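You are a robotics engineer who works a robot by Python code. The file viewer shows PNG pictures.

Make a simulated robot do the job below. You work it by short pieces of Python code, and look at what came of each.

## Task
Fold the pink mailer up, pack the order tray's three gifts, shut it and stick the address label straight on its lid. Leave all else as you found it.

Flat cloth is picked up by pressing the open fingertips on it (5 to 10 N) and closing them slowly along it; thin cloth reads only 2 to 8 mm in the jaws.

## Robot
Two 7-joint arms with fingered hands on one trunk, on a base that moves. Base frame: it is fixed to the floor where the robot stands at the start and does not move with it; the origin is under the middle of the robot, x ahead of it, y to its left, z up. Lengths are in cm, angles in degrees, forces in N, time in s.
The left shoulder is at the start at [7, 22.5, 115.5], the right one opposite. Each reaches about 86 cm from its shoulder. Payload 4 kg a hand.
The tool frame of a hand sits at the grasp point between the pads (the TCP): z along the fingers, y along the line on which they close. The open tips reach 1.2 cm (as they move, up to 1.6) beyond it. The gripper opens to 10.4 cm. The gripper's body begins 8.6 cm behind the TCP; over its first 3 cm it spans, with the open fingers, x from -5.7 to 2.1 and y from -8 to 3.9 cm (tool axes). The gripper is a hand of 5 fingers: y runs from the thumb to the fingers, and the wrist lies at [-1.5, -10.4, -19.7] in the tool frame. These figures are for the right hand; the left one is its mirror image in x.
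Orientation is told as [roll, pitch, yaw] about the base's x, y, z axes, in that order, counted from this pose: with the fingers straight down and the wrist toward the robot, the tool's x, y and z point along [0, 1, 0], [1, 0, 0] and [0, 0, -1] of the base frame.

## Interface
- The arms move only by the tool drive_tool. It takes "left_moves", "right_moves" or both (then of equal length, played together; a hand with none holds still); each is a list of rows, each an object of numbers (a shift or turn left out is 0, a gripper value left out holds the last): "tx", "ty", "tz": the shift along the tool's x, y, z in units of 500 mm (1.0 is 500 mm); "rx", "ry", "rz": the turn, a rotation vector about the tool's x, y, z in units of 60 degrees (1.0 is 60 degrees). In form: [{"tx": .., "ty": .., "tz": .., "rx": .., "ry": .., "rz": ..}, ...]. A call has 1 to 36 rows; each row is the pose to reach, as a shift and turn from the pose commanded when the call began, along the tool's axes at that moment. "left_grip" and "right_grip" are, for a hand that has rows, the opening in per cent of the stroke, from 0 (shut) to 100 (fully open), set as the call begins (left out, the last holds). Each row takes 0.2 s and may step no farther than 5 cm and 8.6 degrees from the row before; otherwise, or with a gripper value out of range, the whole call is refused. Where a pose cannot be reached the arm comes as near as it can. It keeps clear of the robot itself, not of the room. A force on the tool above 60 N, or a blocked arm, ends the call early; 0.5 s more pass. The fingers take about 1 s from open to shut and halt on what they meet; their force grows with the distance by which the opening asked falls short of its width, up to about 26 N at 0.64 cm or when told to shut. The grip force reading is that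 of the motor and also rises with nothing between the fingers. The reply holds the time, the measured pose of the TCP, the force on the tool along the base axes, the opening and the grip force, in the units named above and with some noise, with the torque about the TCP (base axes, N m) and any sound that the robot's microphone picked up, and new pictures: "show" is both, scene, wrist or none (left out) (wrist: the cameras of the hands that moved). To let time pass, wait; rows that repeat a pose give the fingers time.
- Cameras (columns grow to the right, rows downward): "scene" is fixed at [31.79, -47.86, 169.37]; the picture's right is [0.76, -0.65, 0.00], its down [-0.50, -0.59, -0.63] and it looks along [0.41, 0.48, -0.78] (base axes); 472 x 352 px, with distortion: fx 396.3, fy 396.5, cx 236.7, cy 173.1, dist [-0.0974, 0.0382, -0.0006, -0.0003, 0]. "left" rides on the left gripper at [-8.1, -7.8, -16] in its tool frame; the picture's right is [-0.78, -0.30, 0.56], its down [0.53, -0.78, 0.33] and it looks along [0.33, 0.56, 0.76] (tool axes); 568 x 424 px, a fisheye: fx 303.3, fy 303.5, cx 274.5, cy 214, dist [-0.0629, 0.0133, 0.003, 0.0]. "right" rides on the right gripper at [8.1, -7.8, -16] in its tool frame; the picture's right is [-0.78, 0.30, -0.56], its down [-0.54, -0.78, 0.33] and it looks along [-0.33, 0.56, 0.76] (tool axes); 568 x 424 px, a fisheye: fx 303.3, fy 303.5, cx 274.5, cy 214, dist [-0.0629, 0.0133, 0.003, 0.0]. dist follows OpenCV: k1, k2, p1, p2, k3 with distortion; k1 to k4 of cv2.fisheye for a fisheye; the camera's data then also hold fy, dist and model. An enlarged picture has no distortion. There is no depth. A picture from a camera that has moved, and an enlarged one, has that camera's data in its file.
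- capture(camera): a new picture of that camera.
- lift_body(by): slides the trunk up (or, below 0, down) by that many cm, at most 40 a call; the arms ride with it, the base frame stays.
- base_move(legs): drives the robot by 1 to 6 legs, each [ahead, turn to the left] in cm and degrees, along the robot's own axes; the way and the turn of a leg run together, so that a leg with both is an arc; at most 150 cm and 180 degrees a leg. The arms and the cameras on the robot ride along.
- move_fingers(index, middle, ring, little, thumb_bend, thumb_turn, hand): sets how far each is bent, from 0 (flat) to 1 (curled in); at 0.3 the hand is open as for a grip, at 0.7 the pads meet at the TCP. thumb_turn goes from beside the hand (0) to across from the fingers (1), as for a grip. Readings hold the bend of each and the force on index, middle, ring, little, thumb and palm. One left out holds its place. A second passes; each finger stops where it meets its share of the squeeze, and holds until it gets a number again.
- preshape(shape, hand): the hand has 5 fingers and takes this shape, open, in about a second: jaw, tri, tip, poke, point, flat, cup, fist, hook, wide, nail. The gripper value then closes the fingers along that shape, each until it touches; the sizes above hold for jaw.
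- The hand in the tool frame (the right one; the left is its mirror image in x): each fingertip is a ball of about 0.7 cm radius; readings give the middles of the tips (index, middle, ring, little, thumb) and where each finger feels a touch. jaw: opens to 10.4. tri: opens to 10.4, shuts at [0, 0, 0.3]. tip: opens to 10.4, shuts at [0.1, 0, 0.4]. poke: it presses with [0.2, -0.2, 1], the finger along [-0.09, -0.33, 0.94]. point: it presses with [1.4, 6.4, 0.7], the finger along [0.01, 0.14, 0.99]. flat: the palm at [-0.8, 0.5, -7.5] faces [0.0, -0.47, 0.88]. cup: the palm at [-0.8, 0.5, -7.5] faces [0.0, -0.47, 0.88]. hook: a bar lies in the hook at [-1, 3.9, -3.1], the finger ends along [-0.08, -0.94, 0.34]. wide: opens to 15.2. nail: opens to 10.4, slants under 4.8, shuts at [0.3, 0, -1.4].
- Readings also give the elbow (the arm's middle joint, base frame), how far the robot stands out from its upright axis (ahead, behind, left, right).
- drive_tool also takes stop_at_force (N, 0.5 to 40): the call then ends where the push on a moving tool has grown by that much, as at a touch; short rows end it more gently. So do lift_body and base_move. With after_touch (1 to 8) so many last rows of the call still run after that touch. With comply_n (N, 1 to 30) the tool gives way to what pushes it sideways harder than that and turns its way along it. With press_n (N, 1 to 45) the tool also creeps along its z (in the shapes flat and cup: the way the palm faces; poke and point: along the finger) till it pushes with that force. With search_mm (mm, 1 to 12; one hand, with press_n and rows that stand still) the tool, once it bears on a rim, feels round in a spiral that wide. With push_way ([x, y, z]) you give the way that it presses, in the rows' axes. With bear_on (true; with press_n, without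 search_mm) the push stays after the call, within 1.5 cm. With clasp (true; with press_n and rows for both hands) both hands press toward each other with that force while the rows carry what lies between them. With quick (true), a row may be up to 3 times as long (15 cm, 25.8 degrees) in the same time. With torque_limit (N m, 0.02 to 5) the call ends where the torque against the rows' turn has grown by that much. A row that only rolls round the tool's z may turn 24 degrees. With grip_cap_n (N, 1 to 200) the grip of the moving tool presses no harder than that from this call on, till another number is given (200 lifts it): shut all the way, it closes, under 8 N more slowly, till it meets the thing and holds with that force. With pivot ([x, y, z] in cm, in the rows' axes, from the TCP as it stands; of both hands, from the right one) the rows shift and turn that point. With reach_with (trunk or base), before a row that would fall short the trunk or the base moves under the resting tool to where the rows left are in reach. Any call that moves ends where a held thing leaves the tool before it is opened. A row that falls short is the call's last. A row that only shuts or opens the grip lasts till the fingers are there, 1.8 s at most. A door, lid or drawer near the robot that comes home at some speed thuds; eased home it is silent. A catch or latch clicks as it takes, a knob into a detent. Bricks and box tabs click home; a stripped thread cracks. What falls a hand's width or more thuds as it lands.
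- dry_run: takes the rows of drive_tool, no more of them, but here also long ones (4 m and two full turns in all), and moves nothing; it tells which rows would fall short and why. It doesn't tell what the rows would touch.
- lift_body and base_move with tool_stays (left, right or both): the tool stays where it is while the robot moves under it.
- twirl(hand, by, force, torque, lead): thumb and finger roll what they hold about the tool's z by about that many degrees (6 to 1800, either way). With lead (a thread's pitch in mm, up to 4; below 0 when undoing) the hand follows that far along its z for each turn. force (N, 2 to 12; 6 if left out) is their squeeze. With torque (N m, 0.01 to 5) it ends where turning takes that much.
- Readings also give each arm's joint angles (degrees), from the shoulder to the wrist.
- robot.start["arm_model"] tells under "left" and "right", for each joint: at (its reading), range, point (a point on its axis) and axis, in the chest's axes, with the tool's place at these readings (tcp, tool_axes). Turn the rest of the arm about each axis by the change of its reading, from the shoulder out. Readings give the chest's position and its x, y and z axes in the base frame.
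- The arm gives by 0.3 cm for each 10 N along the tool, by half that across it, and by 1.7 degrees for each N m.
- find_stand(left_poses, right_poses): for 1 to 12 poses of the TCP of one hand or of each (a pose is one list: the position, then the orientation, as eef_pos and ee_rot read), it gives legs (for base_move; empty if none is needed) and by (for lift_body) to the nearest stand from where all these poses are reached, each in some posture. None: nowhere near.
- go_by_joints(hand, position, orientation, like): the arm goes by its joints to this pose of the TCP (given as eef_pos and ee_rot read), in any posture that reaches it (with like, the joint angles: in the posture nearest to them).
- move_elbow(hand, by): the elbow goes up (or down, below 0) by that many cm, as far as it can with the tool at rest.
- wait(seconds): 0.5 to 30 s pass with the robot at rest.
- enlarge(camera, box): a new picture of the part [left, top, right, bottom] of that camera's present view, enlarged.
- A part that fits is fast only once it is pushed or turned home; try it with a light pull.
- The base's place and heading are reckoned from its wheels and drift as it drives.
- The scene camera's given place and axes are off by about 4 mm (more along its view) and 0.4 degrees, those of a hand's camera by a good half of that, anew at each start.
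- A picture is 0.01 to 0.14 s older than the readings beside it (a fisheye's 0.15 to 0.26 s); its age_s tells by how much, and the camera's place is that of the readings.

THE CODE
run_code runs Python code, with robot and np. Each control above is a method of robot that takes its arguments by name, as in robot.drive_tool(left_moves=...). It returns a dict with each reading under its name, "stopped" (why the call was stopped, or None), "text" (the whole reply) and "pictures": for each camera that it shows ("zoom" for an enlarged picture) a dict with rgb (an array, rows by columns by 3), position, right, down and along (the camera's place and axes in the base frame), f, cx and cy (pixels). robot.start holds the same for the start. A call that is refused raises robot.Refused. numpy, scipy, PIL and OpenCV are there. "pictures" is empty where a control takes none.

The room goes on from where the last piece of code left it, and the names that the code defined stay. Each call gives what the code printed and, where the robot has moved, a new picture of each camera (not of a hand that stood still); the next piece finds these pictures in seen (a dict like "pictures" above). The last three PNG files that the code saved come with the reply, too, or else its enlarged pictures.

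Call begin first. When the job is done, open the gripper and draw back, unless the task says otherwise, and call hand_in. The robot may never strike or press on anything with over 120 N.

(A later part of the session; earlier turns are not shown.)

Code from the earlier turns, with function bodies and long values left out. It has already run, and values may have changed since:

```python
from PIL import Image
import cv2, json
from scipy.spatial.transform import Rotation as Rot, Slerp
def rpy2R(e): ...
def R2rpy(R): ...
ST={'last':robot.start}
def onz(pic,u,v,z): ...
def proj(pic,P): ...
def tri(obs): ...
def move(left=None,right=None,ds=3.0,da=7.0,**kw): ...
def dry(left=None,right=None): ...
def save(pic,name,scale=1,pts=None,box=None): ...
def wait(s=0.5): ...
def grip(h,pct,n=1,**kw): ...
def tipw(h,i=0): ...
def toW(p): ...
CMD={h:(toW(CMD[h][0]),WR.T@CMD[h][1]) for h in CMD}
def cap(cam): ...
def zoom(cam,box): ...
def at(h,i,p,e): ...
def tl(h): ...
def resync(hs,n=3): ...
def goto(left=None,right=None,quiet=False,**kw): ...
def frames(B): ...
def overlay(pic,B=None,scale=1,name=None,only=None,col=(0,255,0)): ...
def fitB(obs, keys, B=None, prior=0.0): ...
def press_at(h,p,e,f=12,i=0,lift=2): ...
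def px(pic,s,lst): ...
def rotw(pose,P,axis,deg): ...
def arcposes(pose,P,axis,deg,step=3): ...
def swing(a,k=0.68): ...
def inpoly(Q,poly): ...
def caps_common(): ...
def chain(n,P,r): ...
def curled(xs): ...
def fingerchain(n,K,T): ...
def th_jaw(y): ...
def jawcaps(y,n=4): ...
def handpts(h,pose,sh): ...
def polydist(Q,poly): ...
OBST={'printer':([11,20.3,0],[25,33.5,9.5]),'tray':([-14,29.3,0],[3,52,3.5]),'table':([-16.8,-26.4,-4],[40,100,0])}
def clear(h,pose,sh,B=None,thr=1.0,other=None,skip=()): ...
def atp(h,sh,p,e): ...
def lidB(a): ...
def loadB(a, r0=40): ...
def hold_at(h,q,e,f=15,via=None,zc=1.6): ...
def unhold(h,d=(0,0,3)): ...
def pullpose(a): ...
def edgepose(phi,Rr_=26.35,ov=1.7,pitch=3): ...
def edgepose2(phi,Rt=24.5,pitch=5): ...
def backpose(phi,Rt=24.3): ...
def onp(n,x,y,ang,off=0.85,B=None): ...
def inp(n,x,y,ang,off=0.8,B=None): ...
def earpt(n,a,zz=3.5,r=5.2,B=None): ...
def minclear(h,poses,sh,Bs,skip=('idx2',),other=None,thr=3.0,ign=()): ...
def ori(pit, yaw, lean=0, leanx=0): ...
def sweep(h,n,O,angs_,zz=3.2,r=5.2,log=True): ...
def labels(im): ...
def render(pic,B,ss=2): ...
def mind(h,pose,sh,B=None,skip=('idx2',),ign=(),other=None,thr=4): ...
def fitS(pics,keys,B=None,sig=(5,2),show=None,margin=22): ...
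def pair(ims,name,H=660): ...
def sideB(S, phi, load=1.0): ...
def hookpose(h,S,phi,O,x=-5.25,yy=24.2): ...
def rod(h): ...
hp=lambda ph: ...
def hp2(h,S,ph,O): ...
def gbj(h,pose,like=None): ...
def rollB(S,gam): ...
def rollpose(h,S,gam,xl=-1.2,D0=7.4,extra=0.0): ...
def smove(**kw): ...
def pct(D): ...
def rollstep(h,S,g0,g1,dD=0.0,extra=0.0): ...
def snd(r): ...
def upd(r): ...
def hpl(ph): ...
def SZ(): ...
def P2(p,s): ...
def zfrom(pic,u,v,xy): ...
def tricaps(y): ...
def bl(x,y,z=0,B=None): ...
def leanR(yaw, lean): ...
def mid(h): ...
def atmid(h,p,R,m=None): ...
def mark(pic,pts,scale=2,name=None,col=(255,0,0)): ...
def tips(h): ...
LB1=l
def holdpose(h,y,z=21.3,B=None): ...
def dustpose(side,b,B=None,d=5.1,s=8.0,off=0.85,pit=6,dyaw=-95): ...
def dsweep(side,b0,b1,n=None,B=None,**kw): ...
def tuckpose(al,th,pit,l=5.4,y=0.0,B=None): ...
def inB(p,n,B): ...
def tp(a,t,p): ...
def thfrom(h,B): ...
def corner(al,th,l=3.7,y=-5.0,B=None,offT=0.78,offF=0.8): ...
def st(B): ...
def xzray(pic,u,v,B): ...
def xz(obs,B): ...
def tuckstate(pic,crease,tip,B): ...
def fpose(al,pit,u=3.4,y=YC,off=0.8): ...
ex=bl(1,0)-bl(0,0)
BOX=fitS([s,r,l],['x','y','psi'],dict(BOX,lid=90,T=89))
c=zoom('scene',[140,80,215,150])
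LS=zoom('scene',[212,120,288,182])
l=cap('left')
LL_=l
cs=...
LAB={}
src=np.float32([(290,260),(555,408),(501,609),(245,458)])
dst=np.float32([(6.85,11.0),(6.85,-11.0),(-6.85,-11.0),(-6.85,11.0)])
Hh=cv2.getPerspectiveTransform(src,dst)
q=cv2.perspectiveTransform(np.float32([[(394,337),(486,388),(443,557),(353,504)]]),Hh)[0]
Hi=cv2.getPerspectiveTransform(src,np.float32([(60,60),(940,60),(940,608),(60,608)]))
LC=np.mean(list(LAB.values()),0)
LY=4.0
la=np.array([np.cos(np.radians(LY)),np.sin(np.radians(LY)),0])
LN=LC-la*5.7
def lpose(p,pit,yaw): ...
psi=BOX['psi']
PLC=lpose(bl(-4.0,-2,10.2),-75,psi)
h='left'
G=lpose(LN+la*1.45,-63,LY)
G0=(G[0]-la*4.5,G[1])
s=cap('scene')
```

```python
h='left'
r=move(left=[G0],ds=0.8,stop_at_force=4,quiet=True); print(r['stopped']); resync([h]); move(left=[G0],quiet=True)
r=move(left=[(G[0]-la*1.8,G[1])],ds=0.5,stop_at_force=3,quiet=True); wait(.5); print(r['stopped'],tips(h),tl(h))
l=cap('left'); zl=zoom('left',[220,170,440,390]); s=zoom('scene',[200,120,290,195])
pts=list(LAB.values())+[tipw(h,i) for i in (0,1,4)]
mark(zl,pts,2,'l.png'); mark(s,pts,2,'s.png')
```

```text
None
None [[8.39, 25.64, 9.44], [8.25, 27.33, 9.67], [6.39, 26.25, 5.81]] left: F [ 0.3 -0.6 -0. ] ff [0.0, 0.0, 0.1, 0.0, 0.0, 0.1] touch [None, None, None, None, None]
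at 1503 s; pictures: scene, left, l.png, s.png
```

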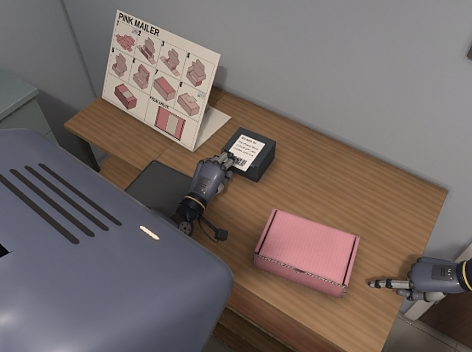

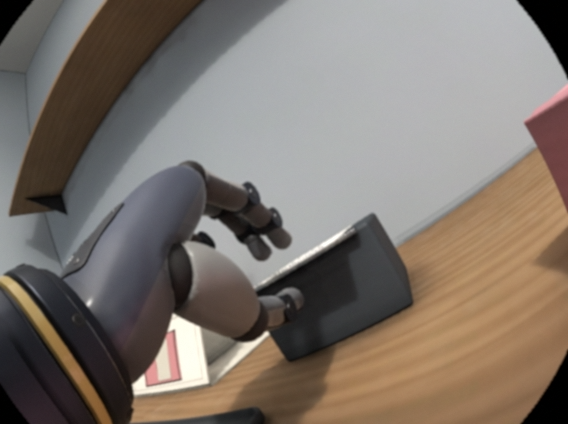

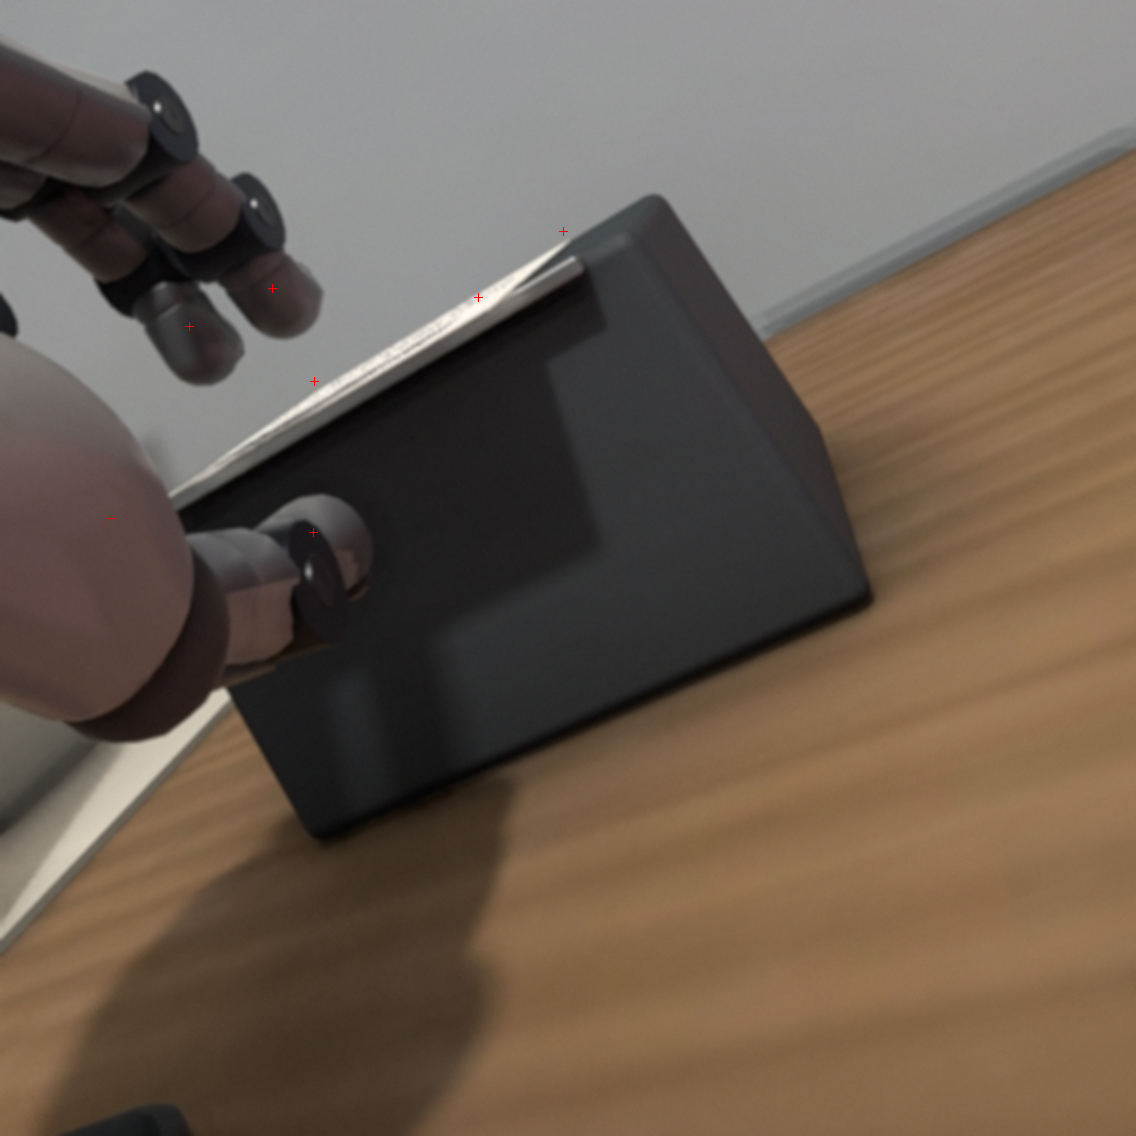

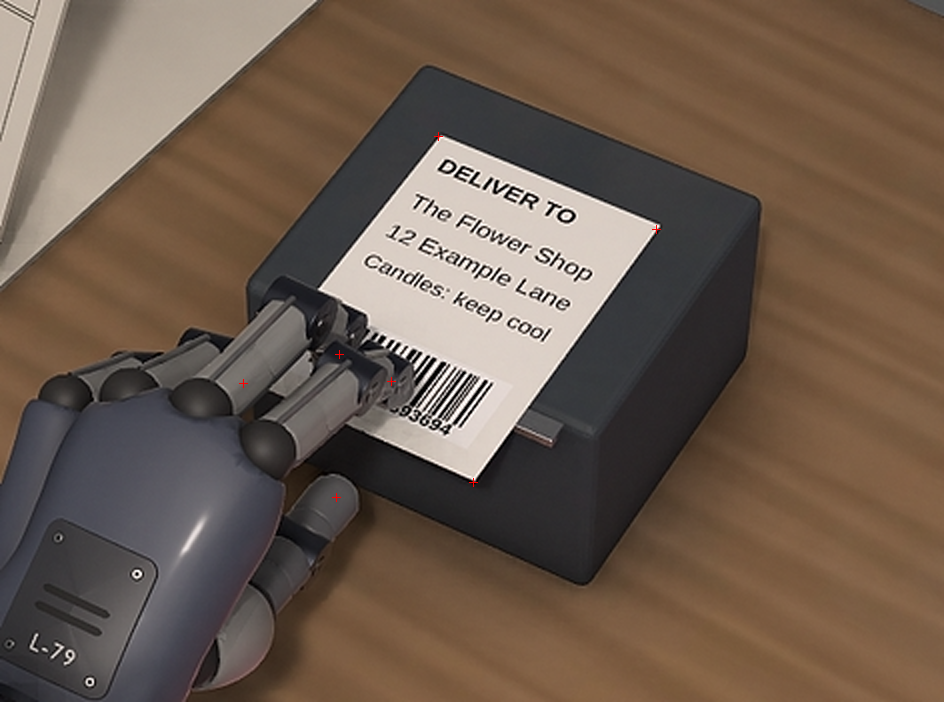

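```python
h='left'
r=move(left=[(G[0]+[-0.1,-0.05,-0.12],G[1])],ds=0.3,stop_at_force=3,quiet=True); wait(.5); print(r['stopped'],tips(h))
grip(h,8,n=4,grip_cap_n=7); print(tips(h),tl(h))
grip(h,0,n=5,grip_cap_n=7); wait(.5); print(tips(h),tl(h))
l=cap('left'); zl=zoom('left',[220,170,440,390]); s=zoom('scene',[200,120,290,195])
pts=list(LAB.values())
mark(zl,pts,2,'l.png'); mark(s,pts,2,'s.png')
```

```text
None [[9.97, 25.54, 9.21], [9.83, 27.23, 9.44], [7.98, 26.15, 5.58]]
[[9.52, 25.36, 8.47], [9.43, 27.22, 8.4], [8.31, 26.22, 6.31]] left: F [ 0.2  0.2 -0.2] ff [0.0, 0.0, 0.2, 0.0, 0.1, 0.0] touch [None, None, None, None, None]
[[9.35, 25.36, 8.17], [9.26, 27.21, 8.12], [8.59, 26.29, 6.86]] left: F [0.2 0.  1.3] ff [2.5, 5.7, 0.1, 0.1, 6.8, 0.0] touch [[9.41, 25.37, 7.51], [9.7, 26.9, 7.52], None, None, [8.02, 26.18, 7.51]]
at 1509 s; pictures: scene, left, l.png, s.png
```

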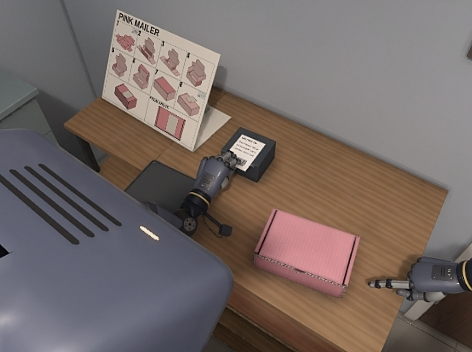

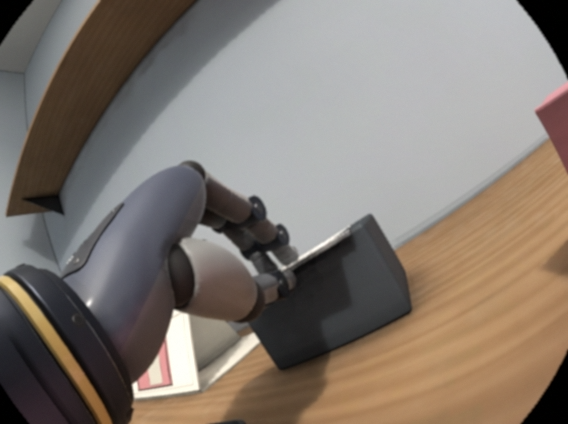

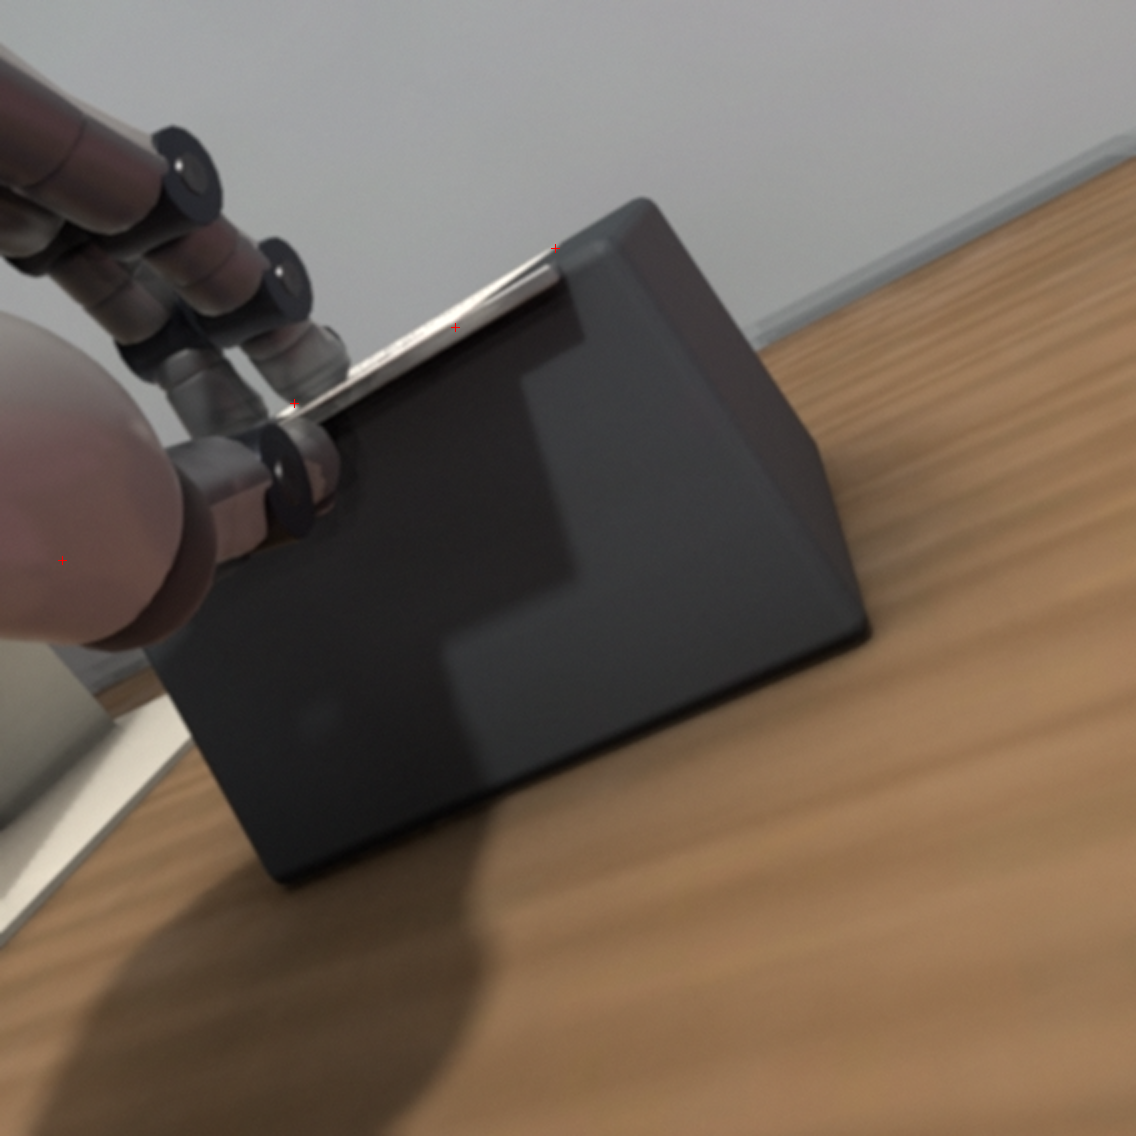

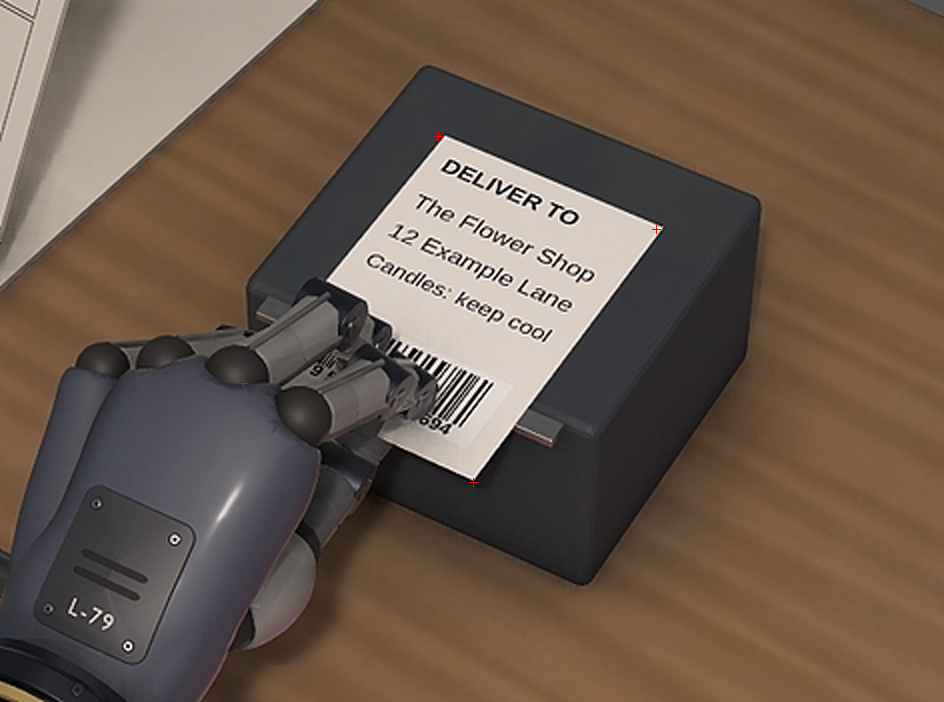

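```python
h='left'
PP=CMD[h][0]+CMD[h][1]@np.array([0,0,0.35])
r=smove(left=[lpose(PP+[0,0,1.5],-66,LY)],ds=0.2,da=1,stop_at_force=4,quiet=True); wait(.5); print(r['stopped'],tips(h),tl(h))
l=cap('left'); zl=zoom('left',[220,170,440,390]); s=zoom('scene',[200,120,290,195])
pts=list(LAB.values())
mark(zl,pts,2,'l.png'); mark(s,pts,2,'s.png')
```

```text
None [[9.27, 25.54, 9.41], [9.21, 27.38, 9.47], [8.59, 26.32, 8.37]] left: F [-0.2 -0.   0.1] ff [2.2, 3.0, 0.0, 0.0, 5.1, 0.0] touch [[9.24, 25.52, 8.92], [9.14, 27.35, 8.9], None, None, [8.8, 26.43, 9.05]]
at 1512 s; pictures: scene, left, l.png, s.png
```

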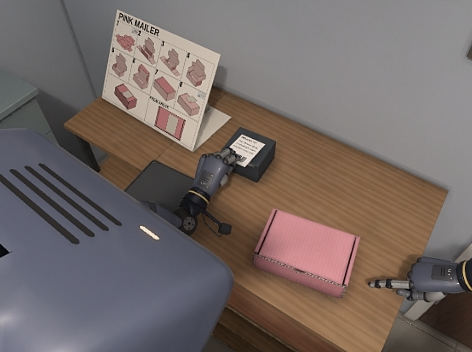

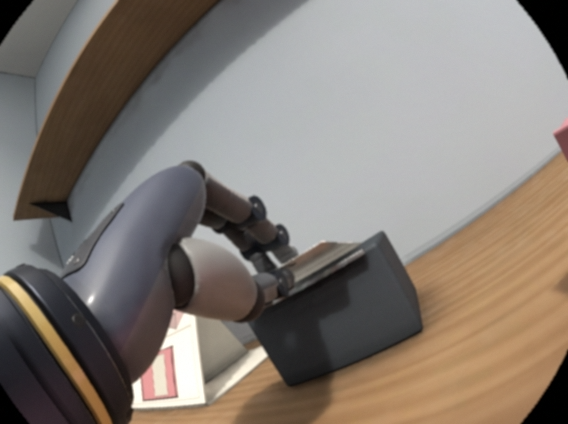

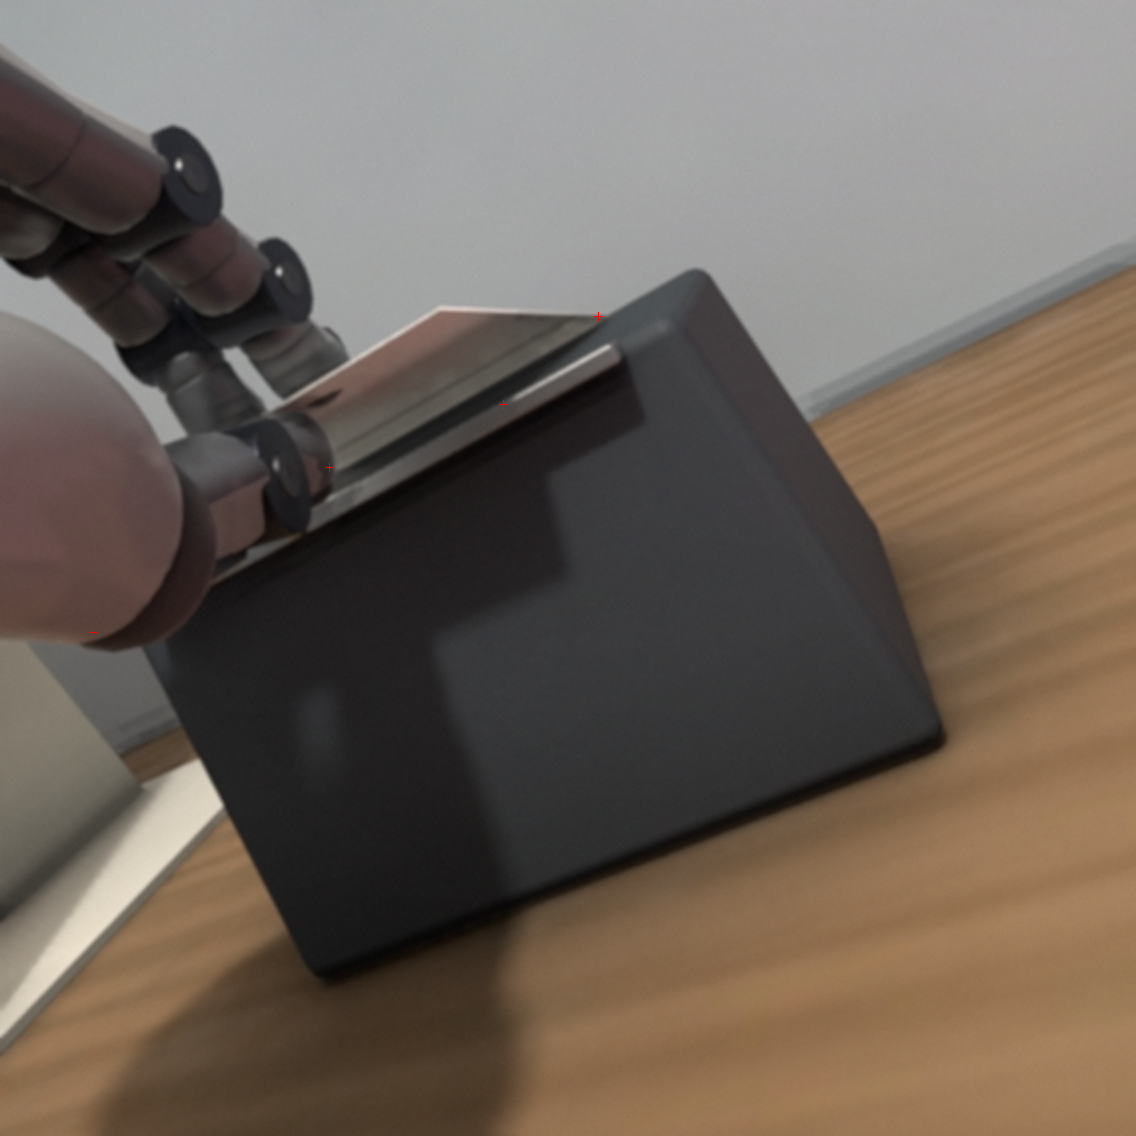

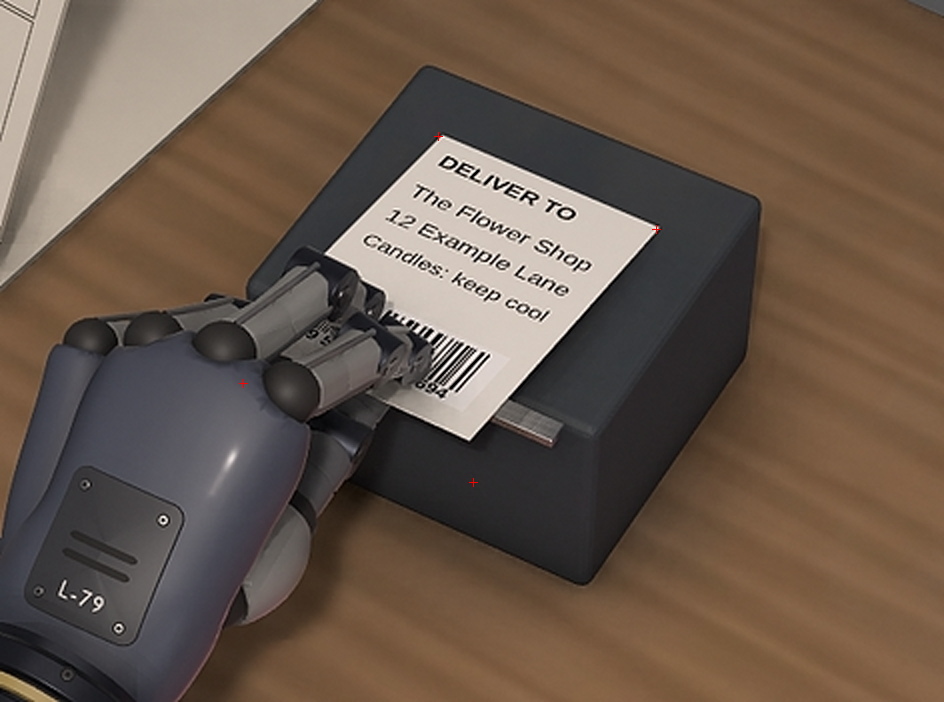

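```python
h='left'
r=smove(left=[lpose(PP+[0,0,3.5],-72,LY),lpose(PP+[-0.5,0,7],-78,LY)],ds=0.35,da=1.2,stop_at_force=4,quiet=True); wait(.7); print(r['stopped'],tips(h),tl(h),ST['last']['left_joint angles'])
l=cap('left'); zl=zoom('left',[220,170,440,390]); s=zoom('scene',[195,105,295,190]); zr=zoom('right',[360,40,500,180])
save(zl,'l.png',2); save(s,'s.png',2); save(zr,'r.png',2)
```

```text
None [[8.74, 25.58, 14.95], [8.63, 27.27, 15.1], [8.41, 26.33, 13.82]] left: F [ 0.1  0.1 -0.1] ff [2.9, 2.7, 0.0, 0.0, 5.5, 0.0] touch [[8.55, 25.43, 14.44], [8.58, 27.16, 14.57], None, None, [8.51, 26.27, 14.45]] [40.2, 38.1, -84.9, 76.8, -81.0, -73.6, 138.9]
at 1516 s; pictures: scene, left, l.png, s.png, r.png
```

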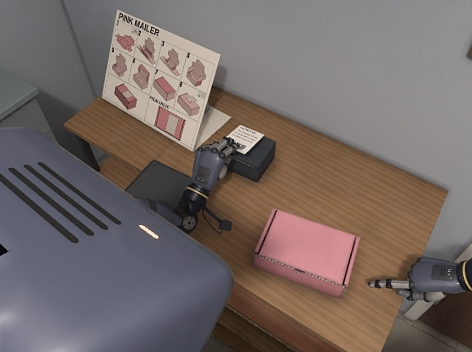

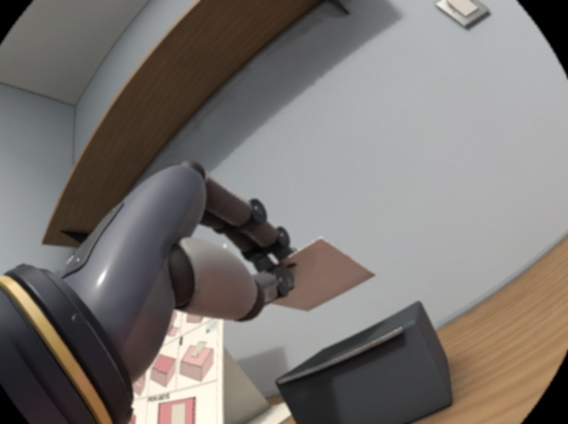

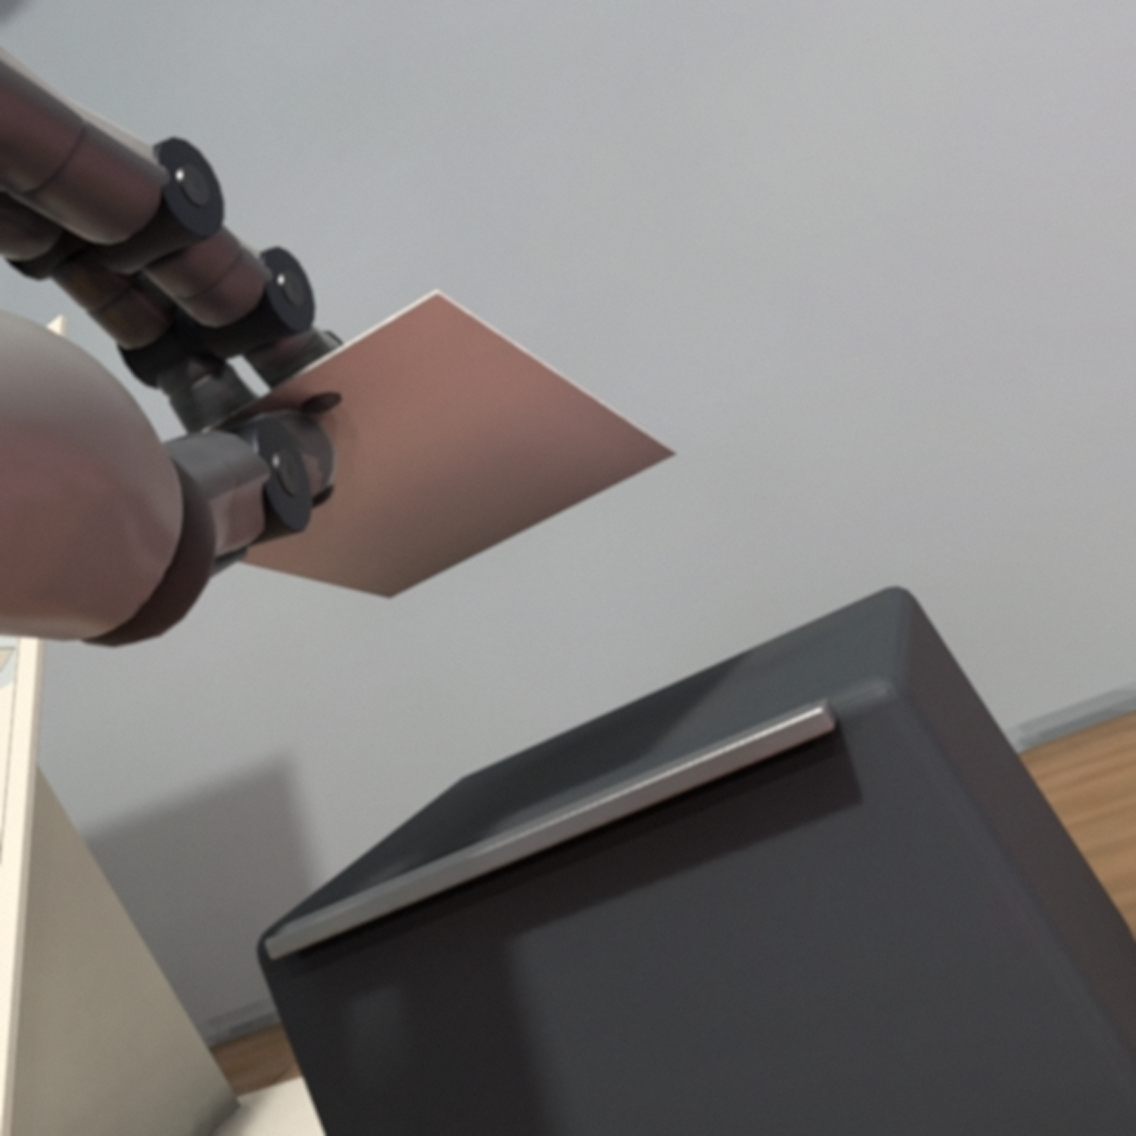

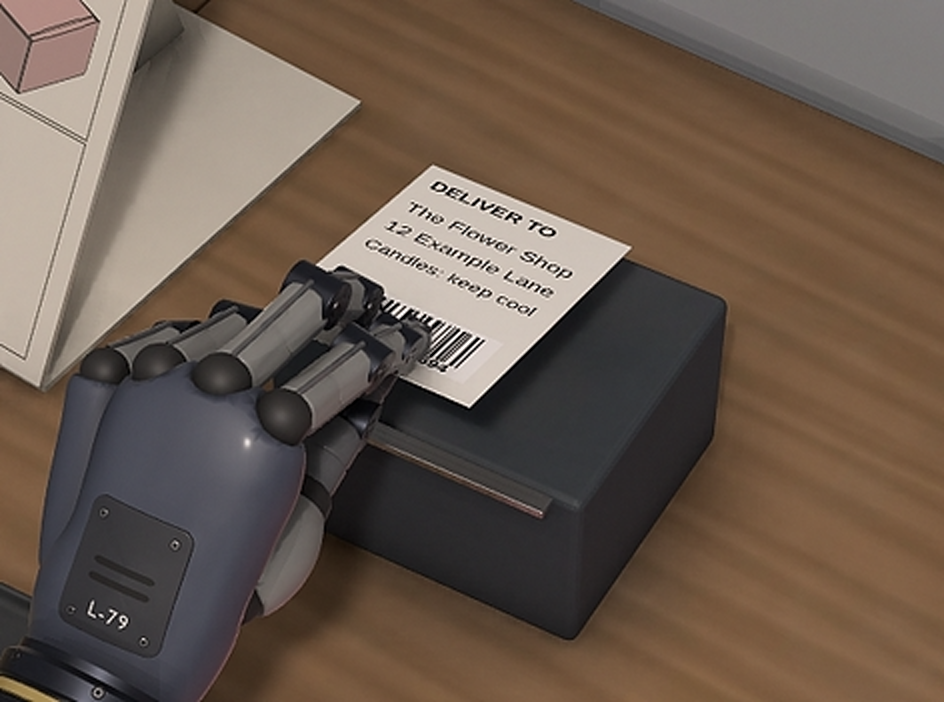

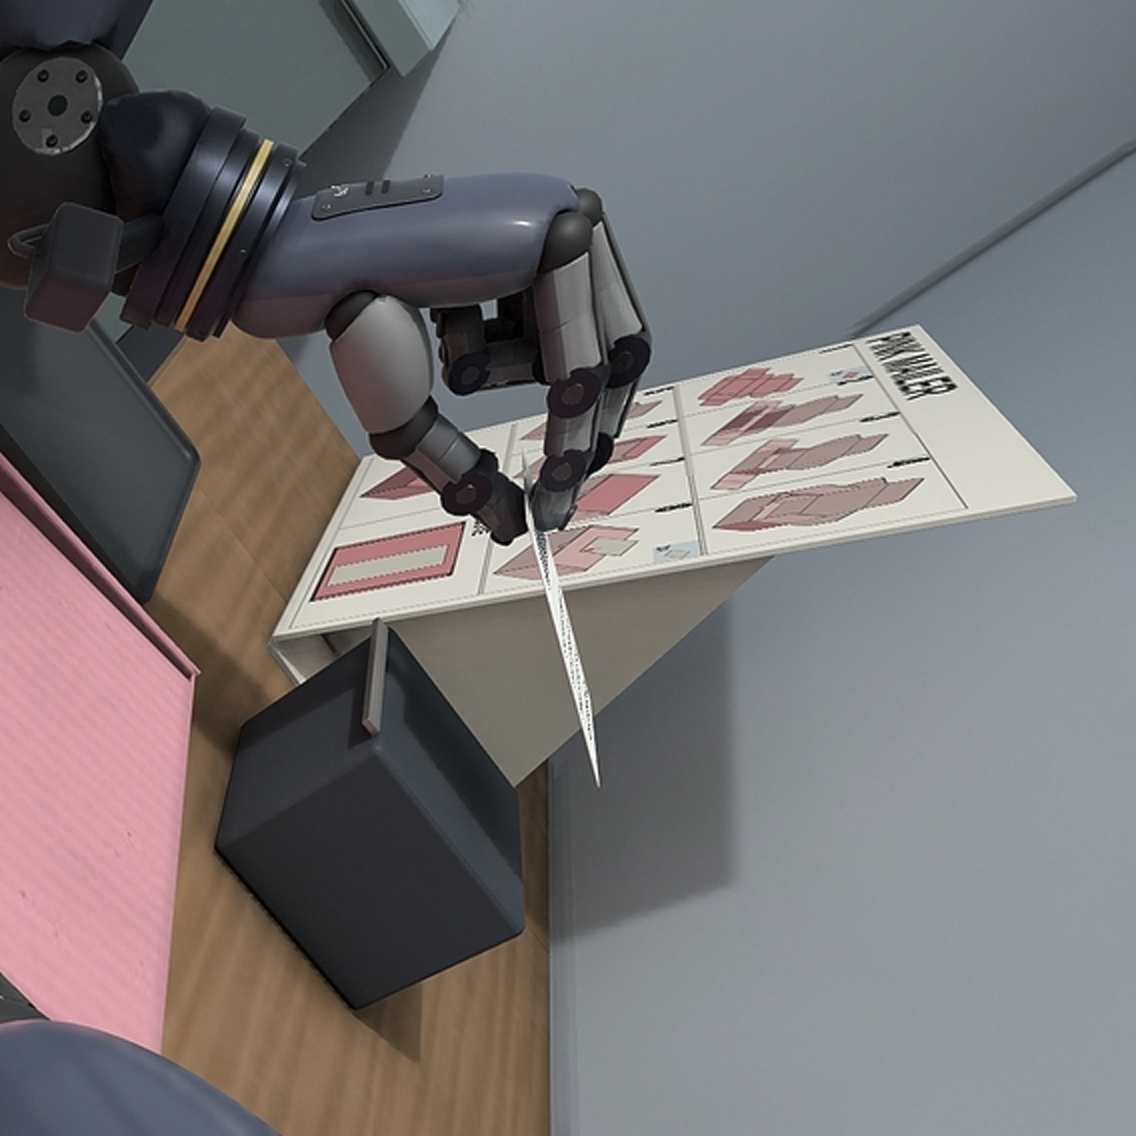

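```python
from scipy.optimize import least_squares
LCN={'FL':(5.7,3.8,0),'FR':(5.7,-3.8,0),'NR':(-5.7,-3.8,0),'NL':(-5.7,3.8,0)}
def labpts(x,ks=('FL','FR','NR','NL')):
    R=Rot.from_euler('xyz',x[3:],degrees=True).as_matrix(); return np.array([R@np.array(LCN[k])+x[:3] for k in ks])
def fitL(obs,x0):
    def f(x):
        out=[]
        for pic,k,uv,sc in obs:
            P=labpts(x,[k])[0]; d=np.linalg.norm(P-pic['position'])
            out+=list((np.array(proj(pic,P)).ravel()-np.array(P2(uv,sc)))*d/pic['f'])
        return np.array(out)
    s_=least_squares(f,x0); print(np.round(s_.x,2),'res cm',np.round(np.abs(s_.fun).max(),2)); return s_.x
obs=[(zl,'NR',(437,291),2),(zl,'FR',(676,453),2),(zl,'FL',(390,598),2),(s,'FL',(432,165),2),(s,'FR',(632,247),2),(s,'NR',(470,408),2),(zr,'FR',(599,786),2)]
XL=fitL(obs,np.array([13,26.5,13.3,0,14,4.]))
resync(['left'],3); p,R=CMD['left']
RL=Rot.from_euler('xyz',XL[3:],degrees=True).as_matrix()
LT=(R.T@(XL[:3]-p),R.T@RL); print(np.round(LT[0],2),np.round(LT[1],3),R2rpy(R))
print('tips in label frame',[np.round((tipw('left',i)-XL[:3])@RL,2) for i in (0,1,4)])
```

```text
[12.92 26.67 13.16 -0.88 13.36  3.8 ] res cm 0.21
[ 0.06 -0.37  4.9 ] [[-0.    1.    0.02]
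 [-0.03 -0.02  1.  ]
 [ 1.    0.    0.03]] [  1.   -78.1    2.87]
tips in label frame [array([-4.55, -1.03,  0.71]), array([-4.5 ,  0.71,  0.8 ]), array([-4.55, -0.04, -0.4 ])]
at 1518 s; pictures: scene
```

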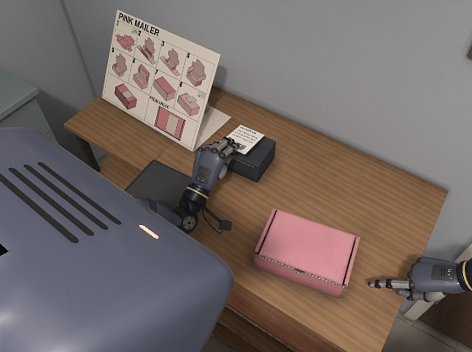

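```python
h='left'
BOX.update(lid=91.3,T=88)
def labhand(xf,y,hz,tilt=15.0,dyaw=0.0,roll=0.0):
    RL=Rot.from_euler('xyz',[roll,tilt,BOX['psi']+dyaw],degrees=True).as_matrix()
    c=bl(xf,y,7.37+hz)-RL@np.array([5.7,0,0]); R=RL@LT[1].T; return (c-R@LT[0],R)
P0=labhand(5.85,-2,0); print(P0[0],R2rpy(P0[1]),clear(h,P0,tricaps(0.7),BOX,thr=1.5))
way=[labhand(5,18,5.5),labhand(5.85,-2,4),labhand(5.85,-2,1.0)]
way[0]=(CMD[h][0]+[-7,-4,0],CMD[h][1])
dry(left=way+[P0])
smove(left=way[:2],ds=1.2,da=3,quiet=True); print(tl(h),ST['last']['left_joint angles'],toW(np.array(ST['last']['left_elbow'])))
resync([h],2); smove(left=way[1:],ds=0.5,quiet=True)
er=(0,14,92); qr=bl(4.9,-2,8.3)
print(clear('right',at('right',0,qr,er),'rod',BOX,thr=1.5,other=('left',P0,tricaps(2.5))))
dry(right=[at('right',0,qr+[1,-8,4],er),at('right',0,qr,er)])
goto(right=[at('right',0,bl(2,-16,12),er),at('right',0,qr+[1,-6,3],er)],quiet=True)
s=zoom('scene',[250,195,370,300]); r=cap('right'); zr=zoom('right',[230,40,430,240]); l=cap('left')
save(s,'s.png',2); save(zr,'r.png',2); save(l,'l.png',2)
```

```text
[-6.14 -4.45 10.35] [  4.5  -76.42   6.46] {'thumb1-F': 0.2, 'thumb2-F': 0.4, 'thumb1-lid': 0.5, 'thumb2-lid': 0.7, 'thumb1-T': 0.5, 'thumb2-T': 0.7}
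every row is in reach
left fingertips at the last pose, as now bent (base frame): [[70.3, -28.5, 91.0], [69.7, -27.0, 91.1], [62.6, -28.6, 91.8], [61.7, -27.8, 91.8], [69.7, -27.8, 89.9]]
left: F [ 0.8 -0.   0.9] ff [2.5, 2.7, 0.0, 0.0, 5.1, 0.1] touch [[-5.7, -5.3, 14.39], [-6.01, -3.73, 14.39], None, None, [-5.87, -4.44, 14.49]] [26.9, 0.3, -88.7, 76.1, -85.4, -94.5, 100.5] [-34.11  22.16  17.16]
{'idx2-B': 1.3, 'idx2-lid': 0.2}
every row is in reach
right fingertips at the last pose, as now bent (base frame): [[77.7, -23.5, 88.2], [82.6, -31.6, 93.8], [84.1, -31.3, 94.4], [85.2, -30.9, 94.7], [79.5, -28.7, 90.5]]
at 1531 s; pictures: scene, right, left, s.png, r.png, l.png
```

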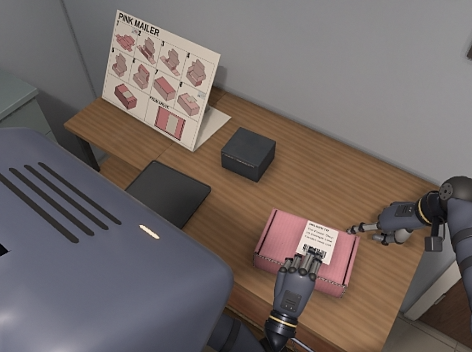

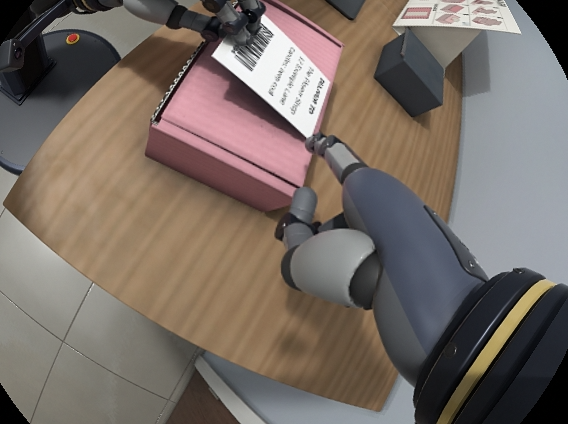

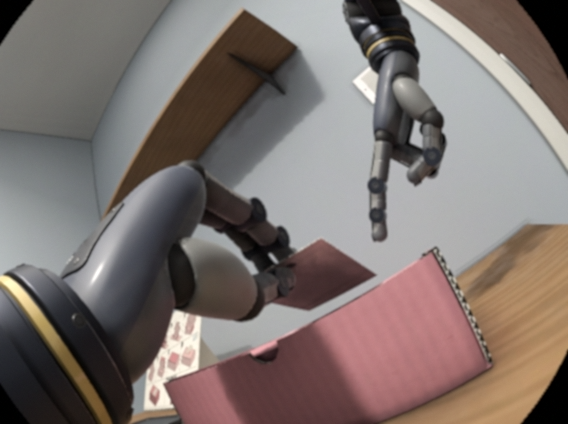

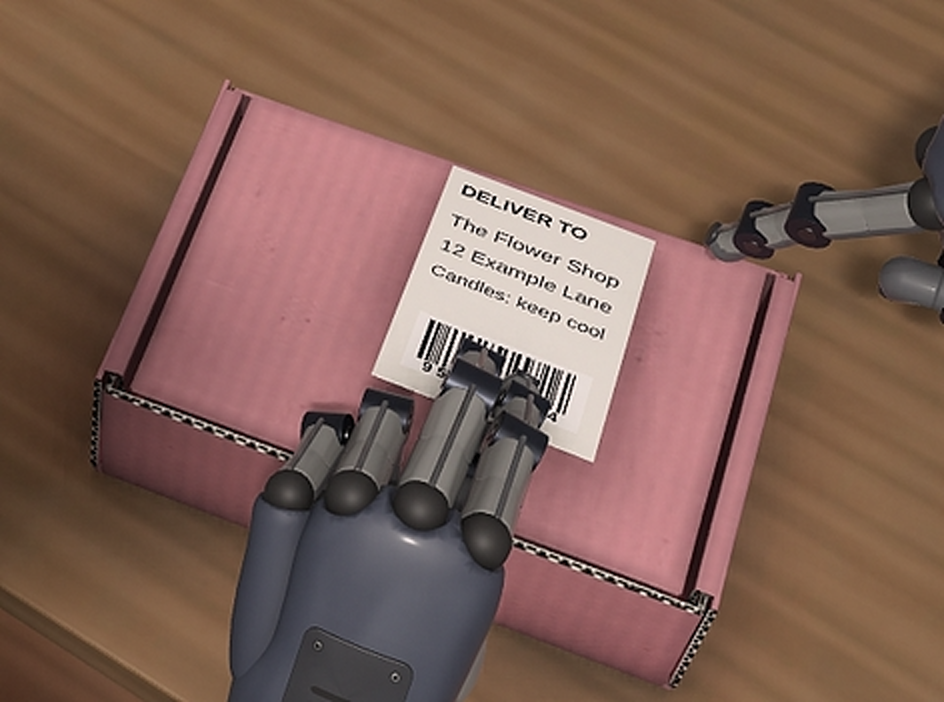

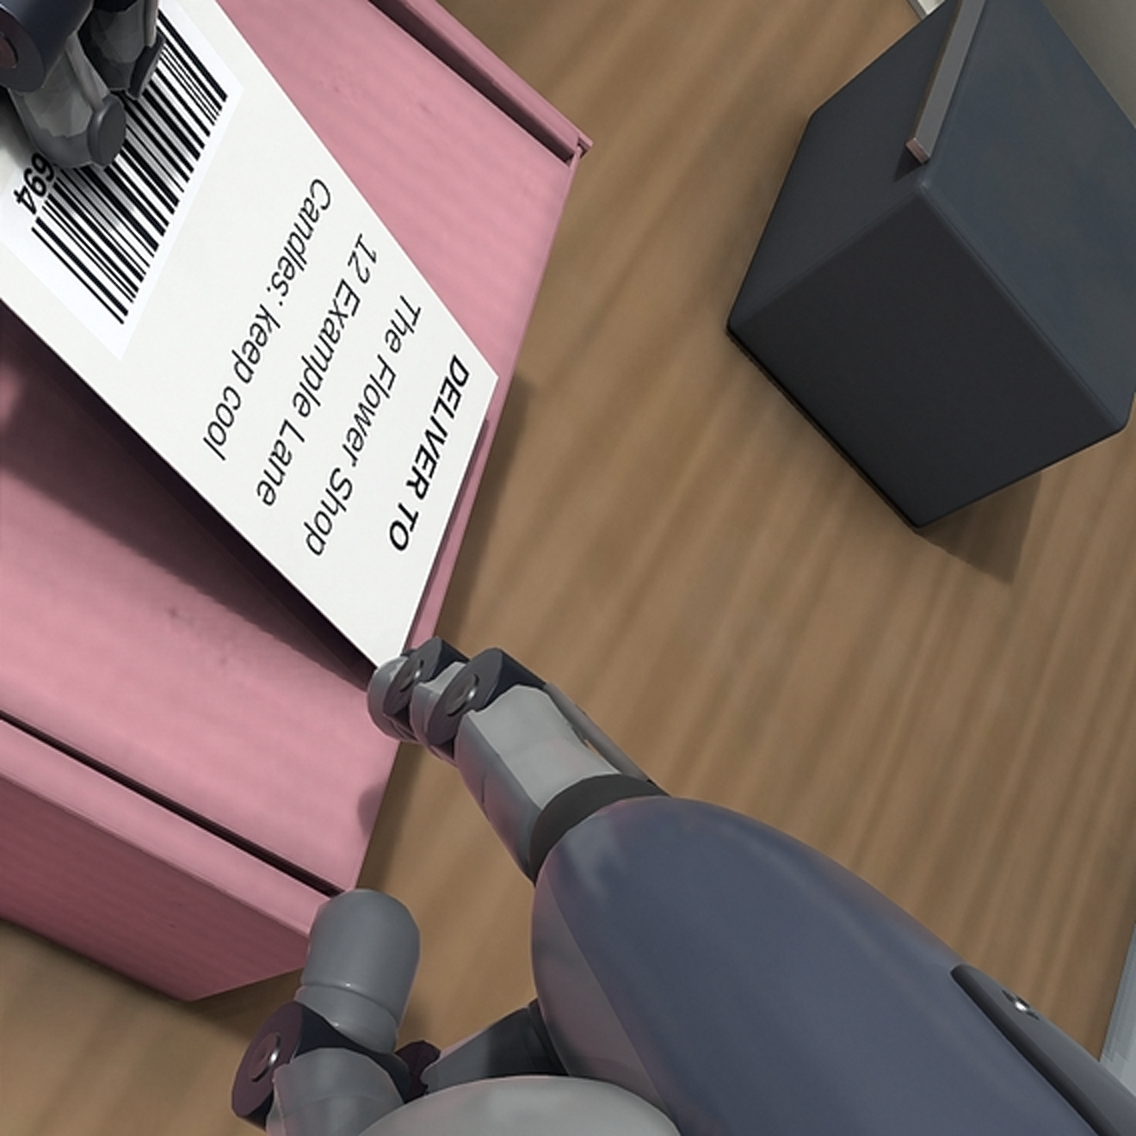

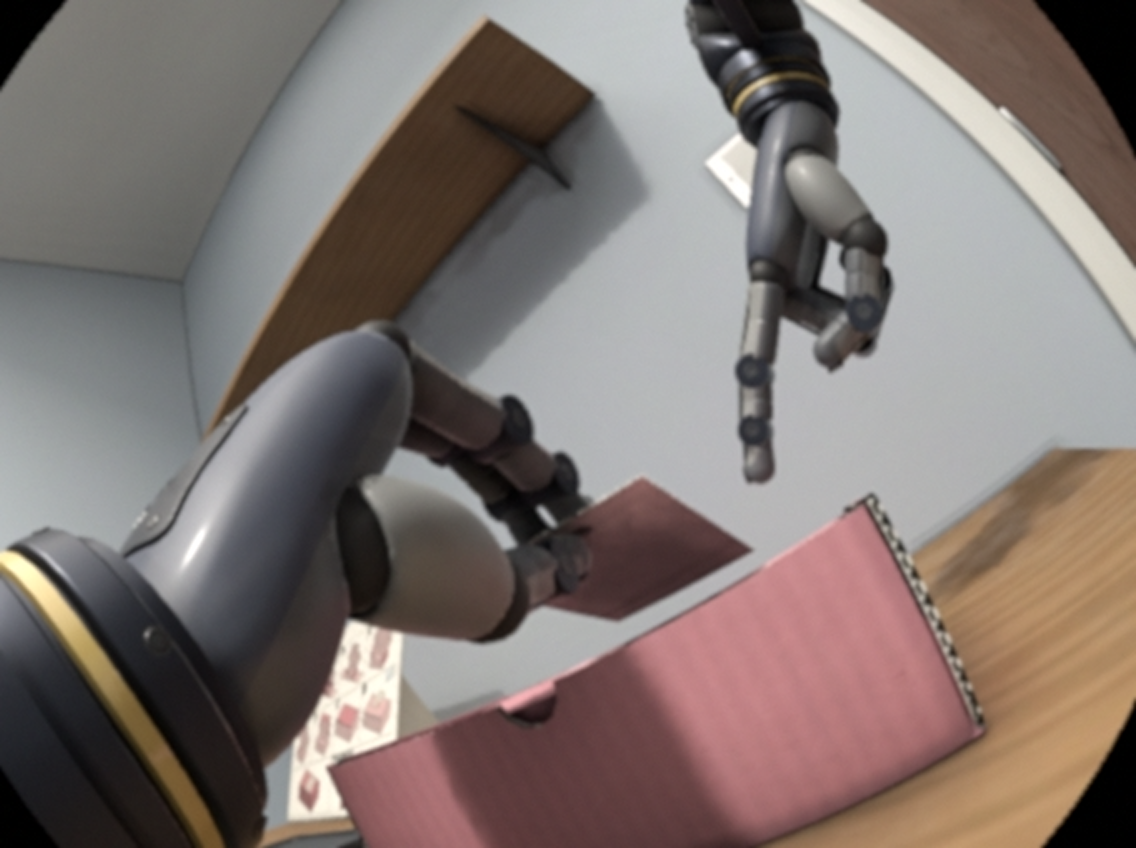

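```python
obs=[(s,'FL',(453,166),2),(s,'FR',(655,241),2),(s,'NR',(593,462),2),(s,'NL',(372,374),2),(zr,'FL',(498,377),2),(l,'NR',(643,477),2),(l,'FR',(752,550),2),(l,'FL',(618,619),2)]
XL=fitL(obs,np.array([-1.5,-3.5,10,0,15,11.]))
print('label corners, box frame',np.round([inB(p,'base',BOX)+[0,0,.1] for p in labpts(XL)],2).tolist())
print('scene only'); X2=fitL(obs[:4],XL); print(np.round([inB(p,'base',BOX)+[0,0,.1] for p in labpts(X2)],2).tolist())
for nm,uv,z_ in (('lid BL',(250,97),7.35),('lid BR',(766,276),7.35),('lid FL',(131,386),7.1),('lid FR',(684,596),7.1),('wall BL',(226,80),7.35),('wall BR',(801,273),7.35),('front L',(108,391),7.25),('front R',(703,610),7.25)):
    print(nm,np.round(inB(onz(s,*P2(uv,2),z_),'base',BOX),2))
print('right cam lid BL',np.round(inB(onz(zr,*P2((570,163),2),7.35),'base',BOX),2),'BR',np.round(inB(onz(zr,*P2((350,893),2),7.35),'base',BOX),2))
print('tri lid BL',np.round(inB(tri([(s,*P2((250,97),2)),(zr,*P2((570,163),2))])[0],'base',BOX),2))
zl=zoom('left',[260,190,460,390]); save(zl,'l.png',2)
```

```text
[-1.67 -3.51  9.88  2.9  15.42 10.85] res cm 0.13
label corners, box frame [[5.78, 1.78, 8.54], [5.66, -5.81, 8.17], [-5.33, -5.78, 11.21], [-5.21, 1.81, 11.58]]
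scene only
[-1.67 -3.52  9.79  2.26 16.   10.95] res cm 0.01
[[5.75, 1.78, 8.37], [5.66, -5.82, 8.08], [-5.3, -5.8, 11.22], [-5.2, 1.79, 11.51]]
lid BL [6.41 9.8  7.25]
lid BR [ 6.26 -9.88  7.25]
lid FL [-6.51  9.7   7.  ]
lid FR [-6.63 -9.97  7.  ]
wall BL [ 6.79 10.9   7.25]
wall BR [  6.86 -11.01   7.25]
front L [-7.07 10.35  7.15]
front R [ -6.94 -10.65   7.15]
right cam lid BL [6.66 9.99 7.25] BR [ 6.81 -9.84  7.25]
tri lid BL [6.51 9.81 7.31]
at 1531 s; pictures: l.png
```

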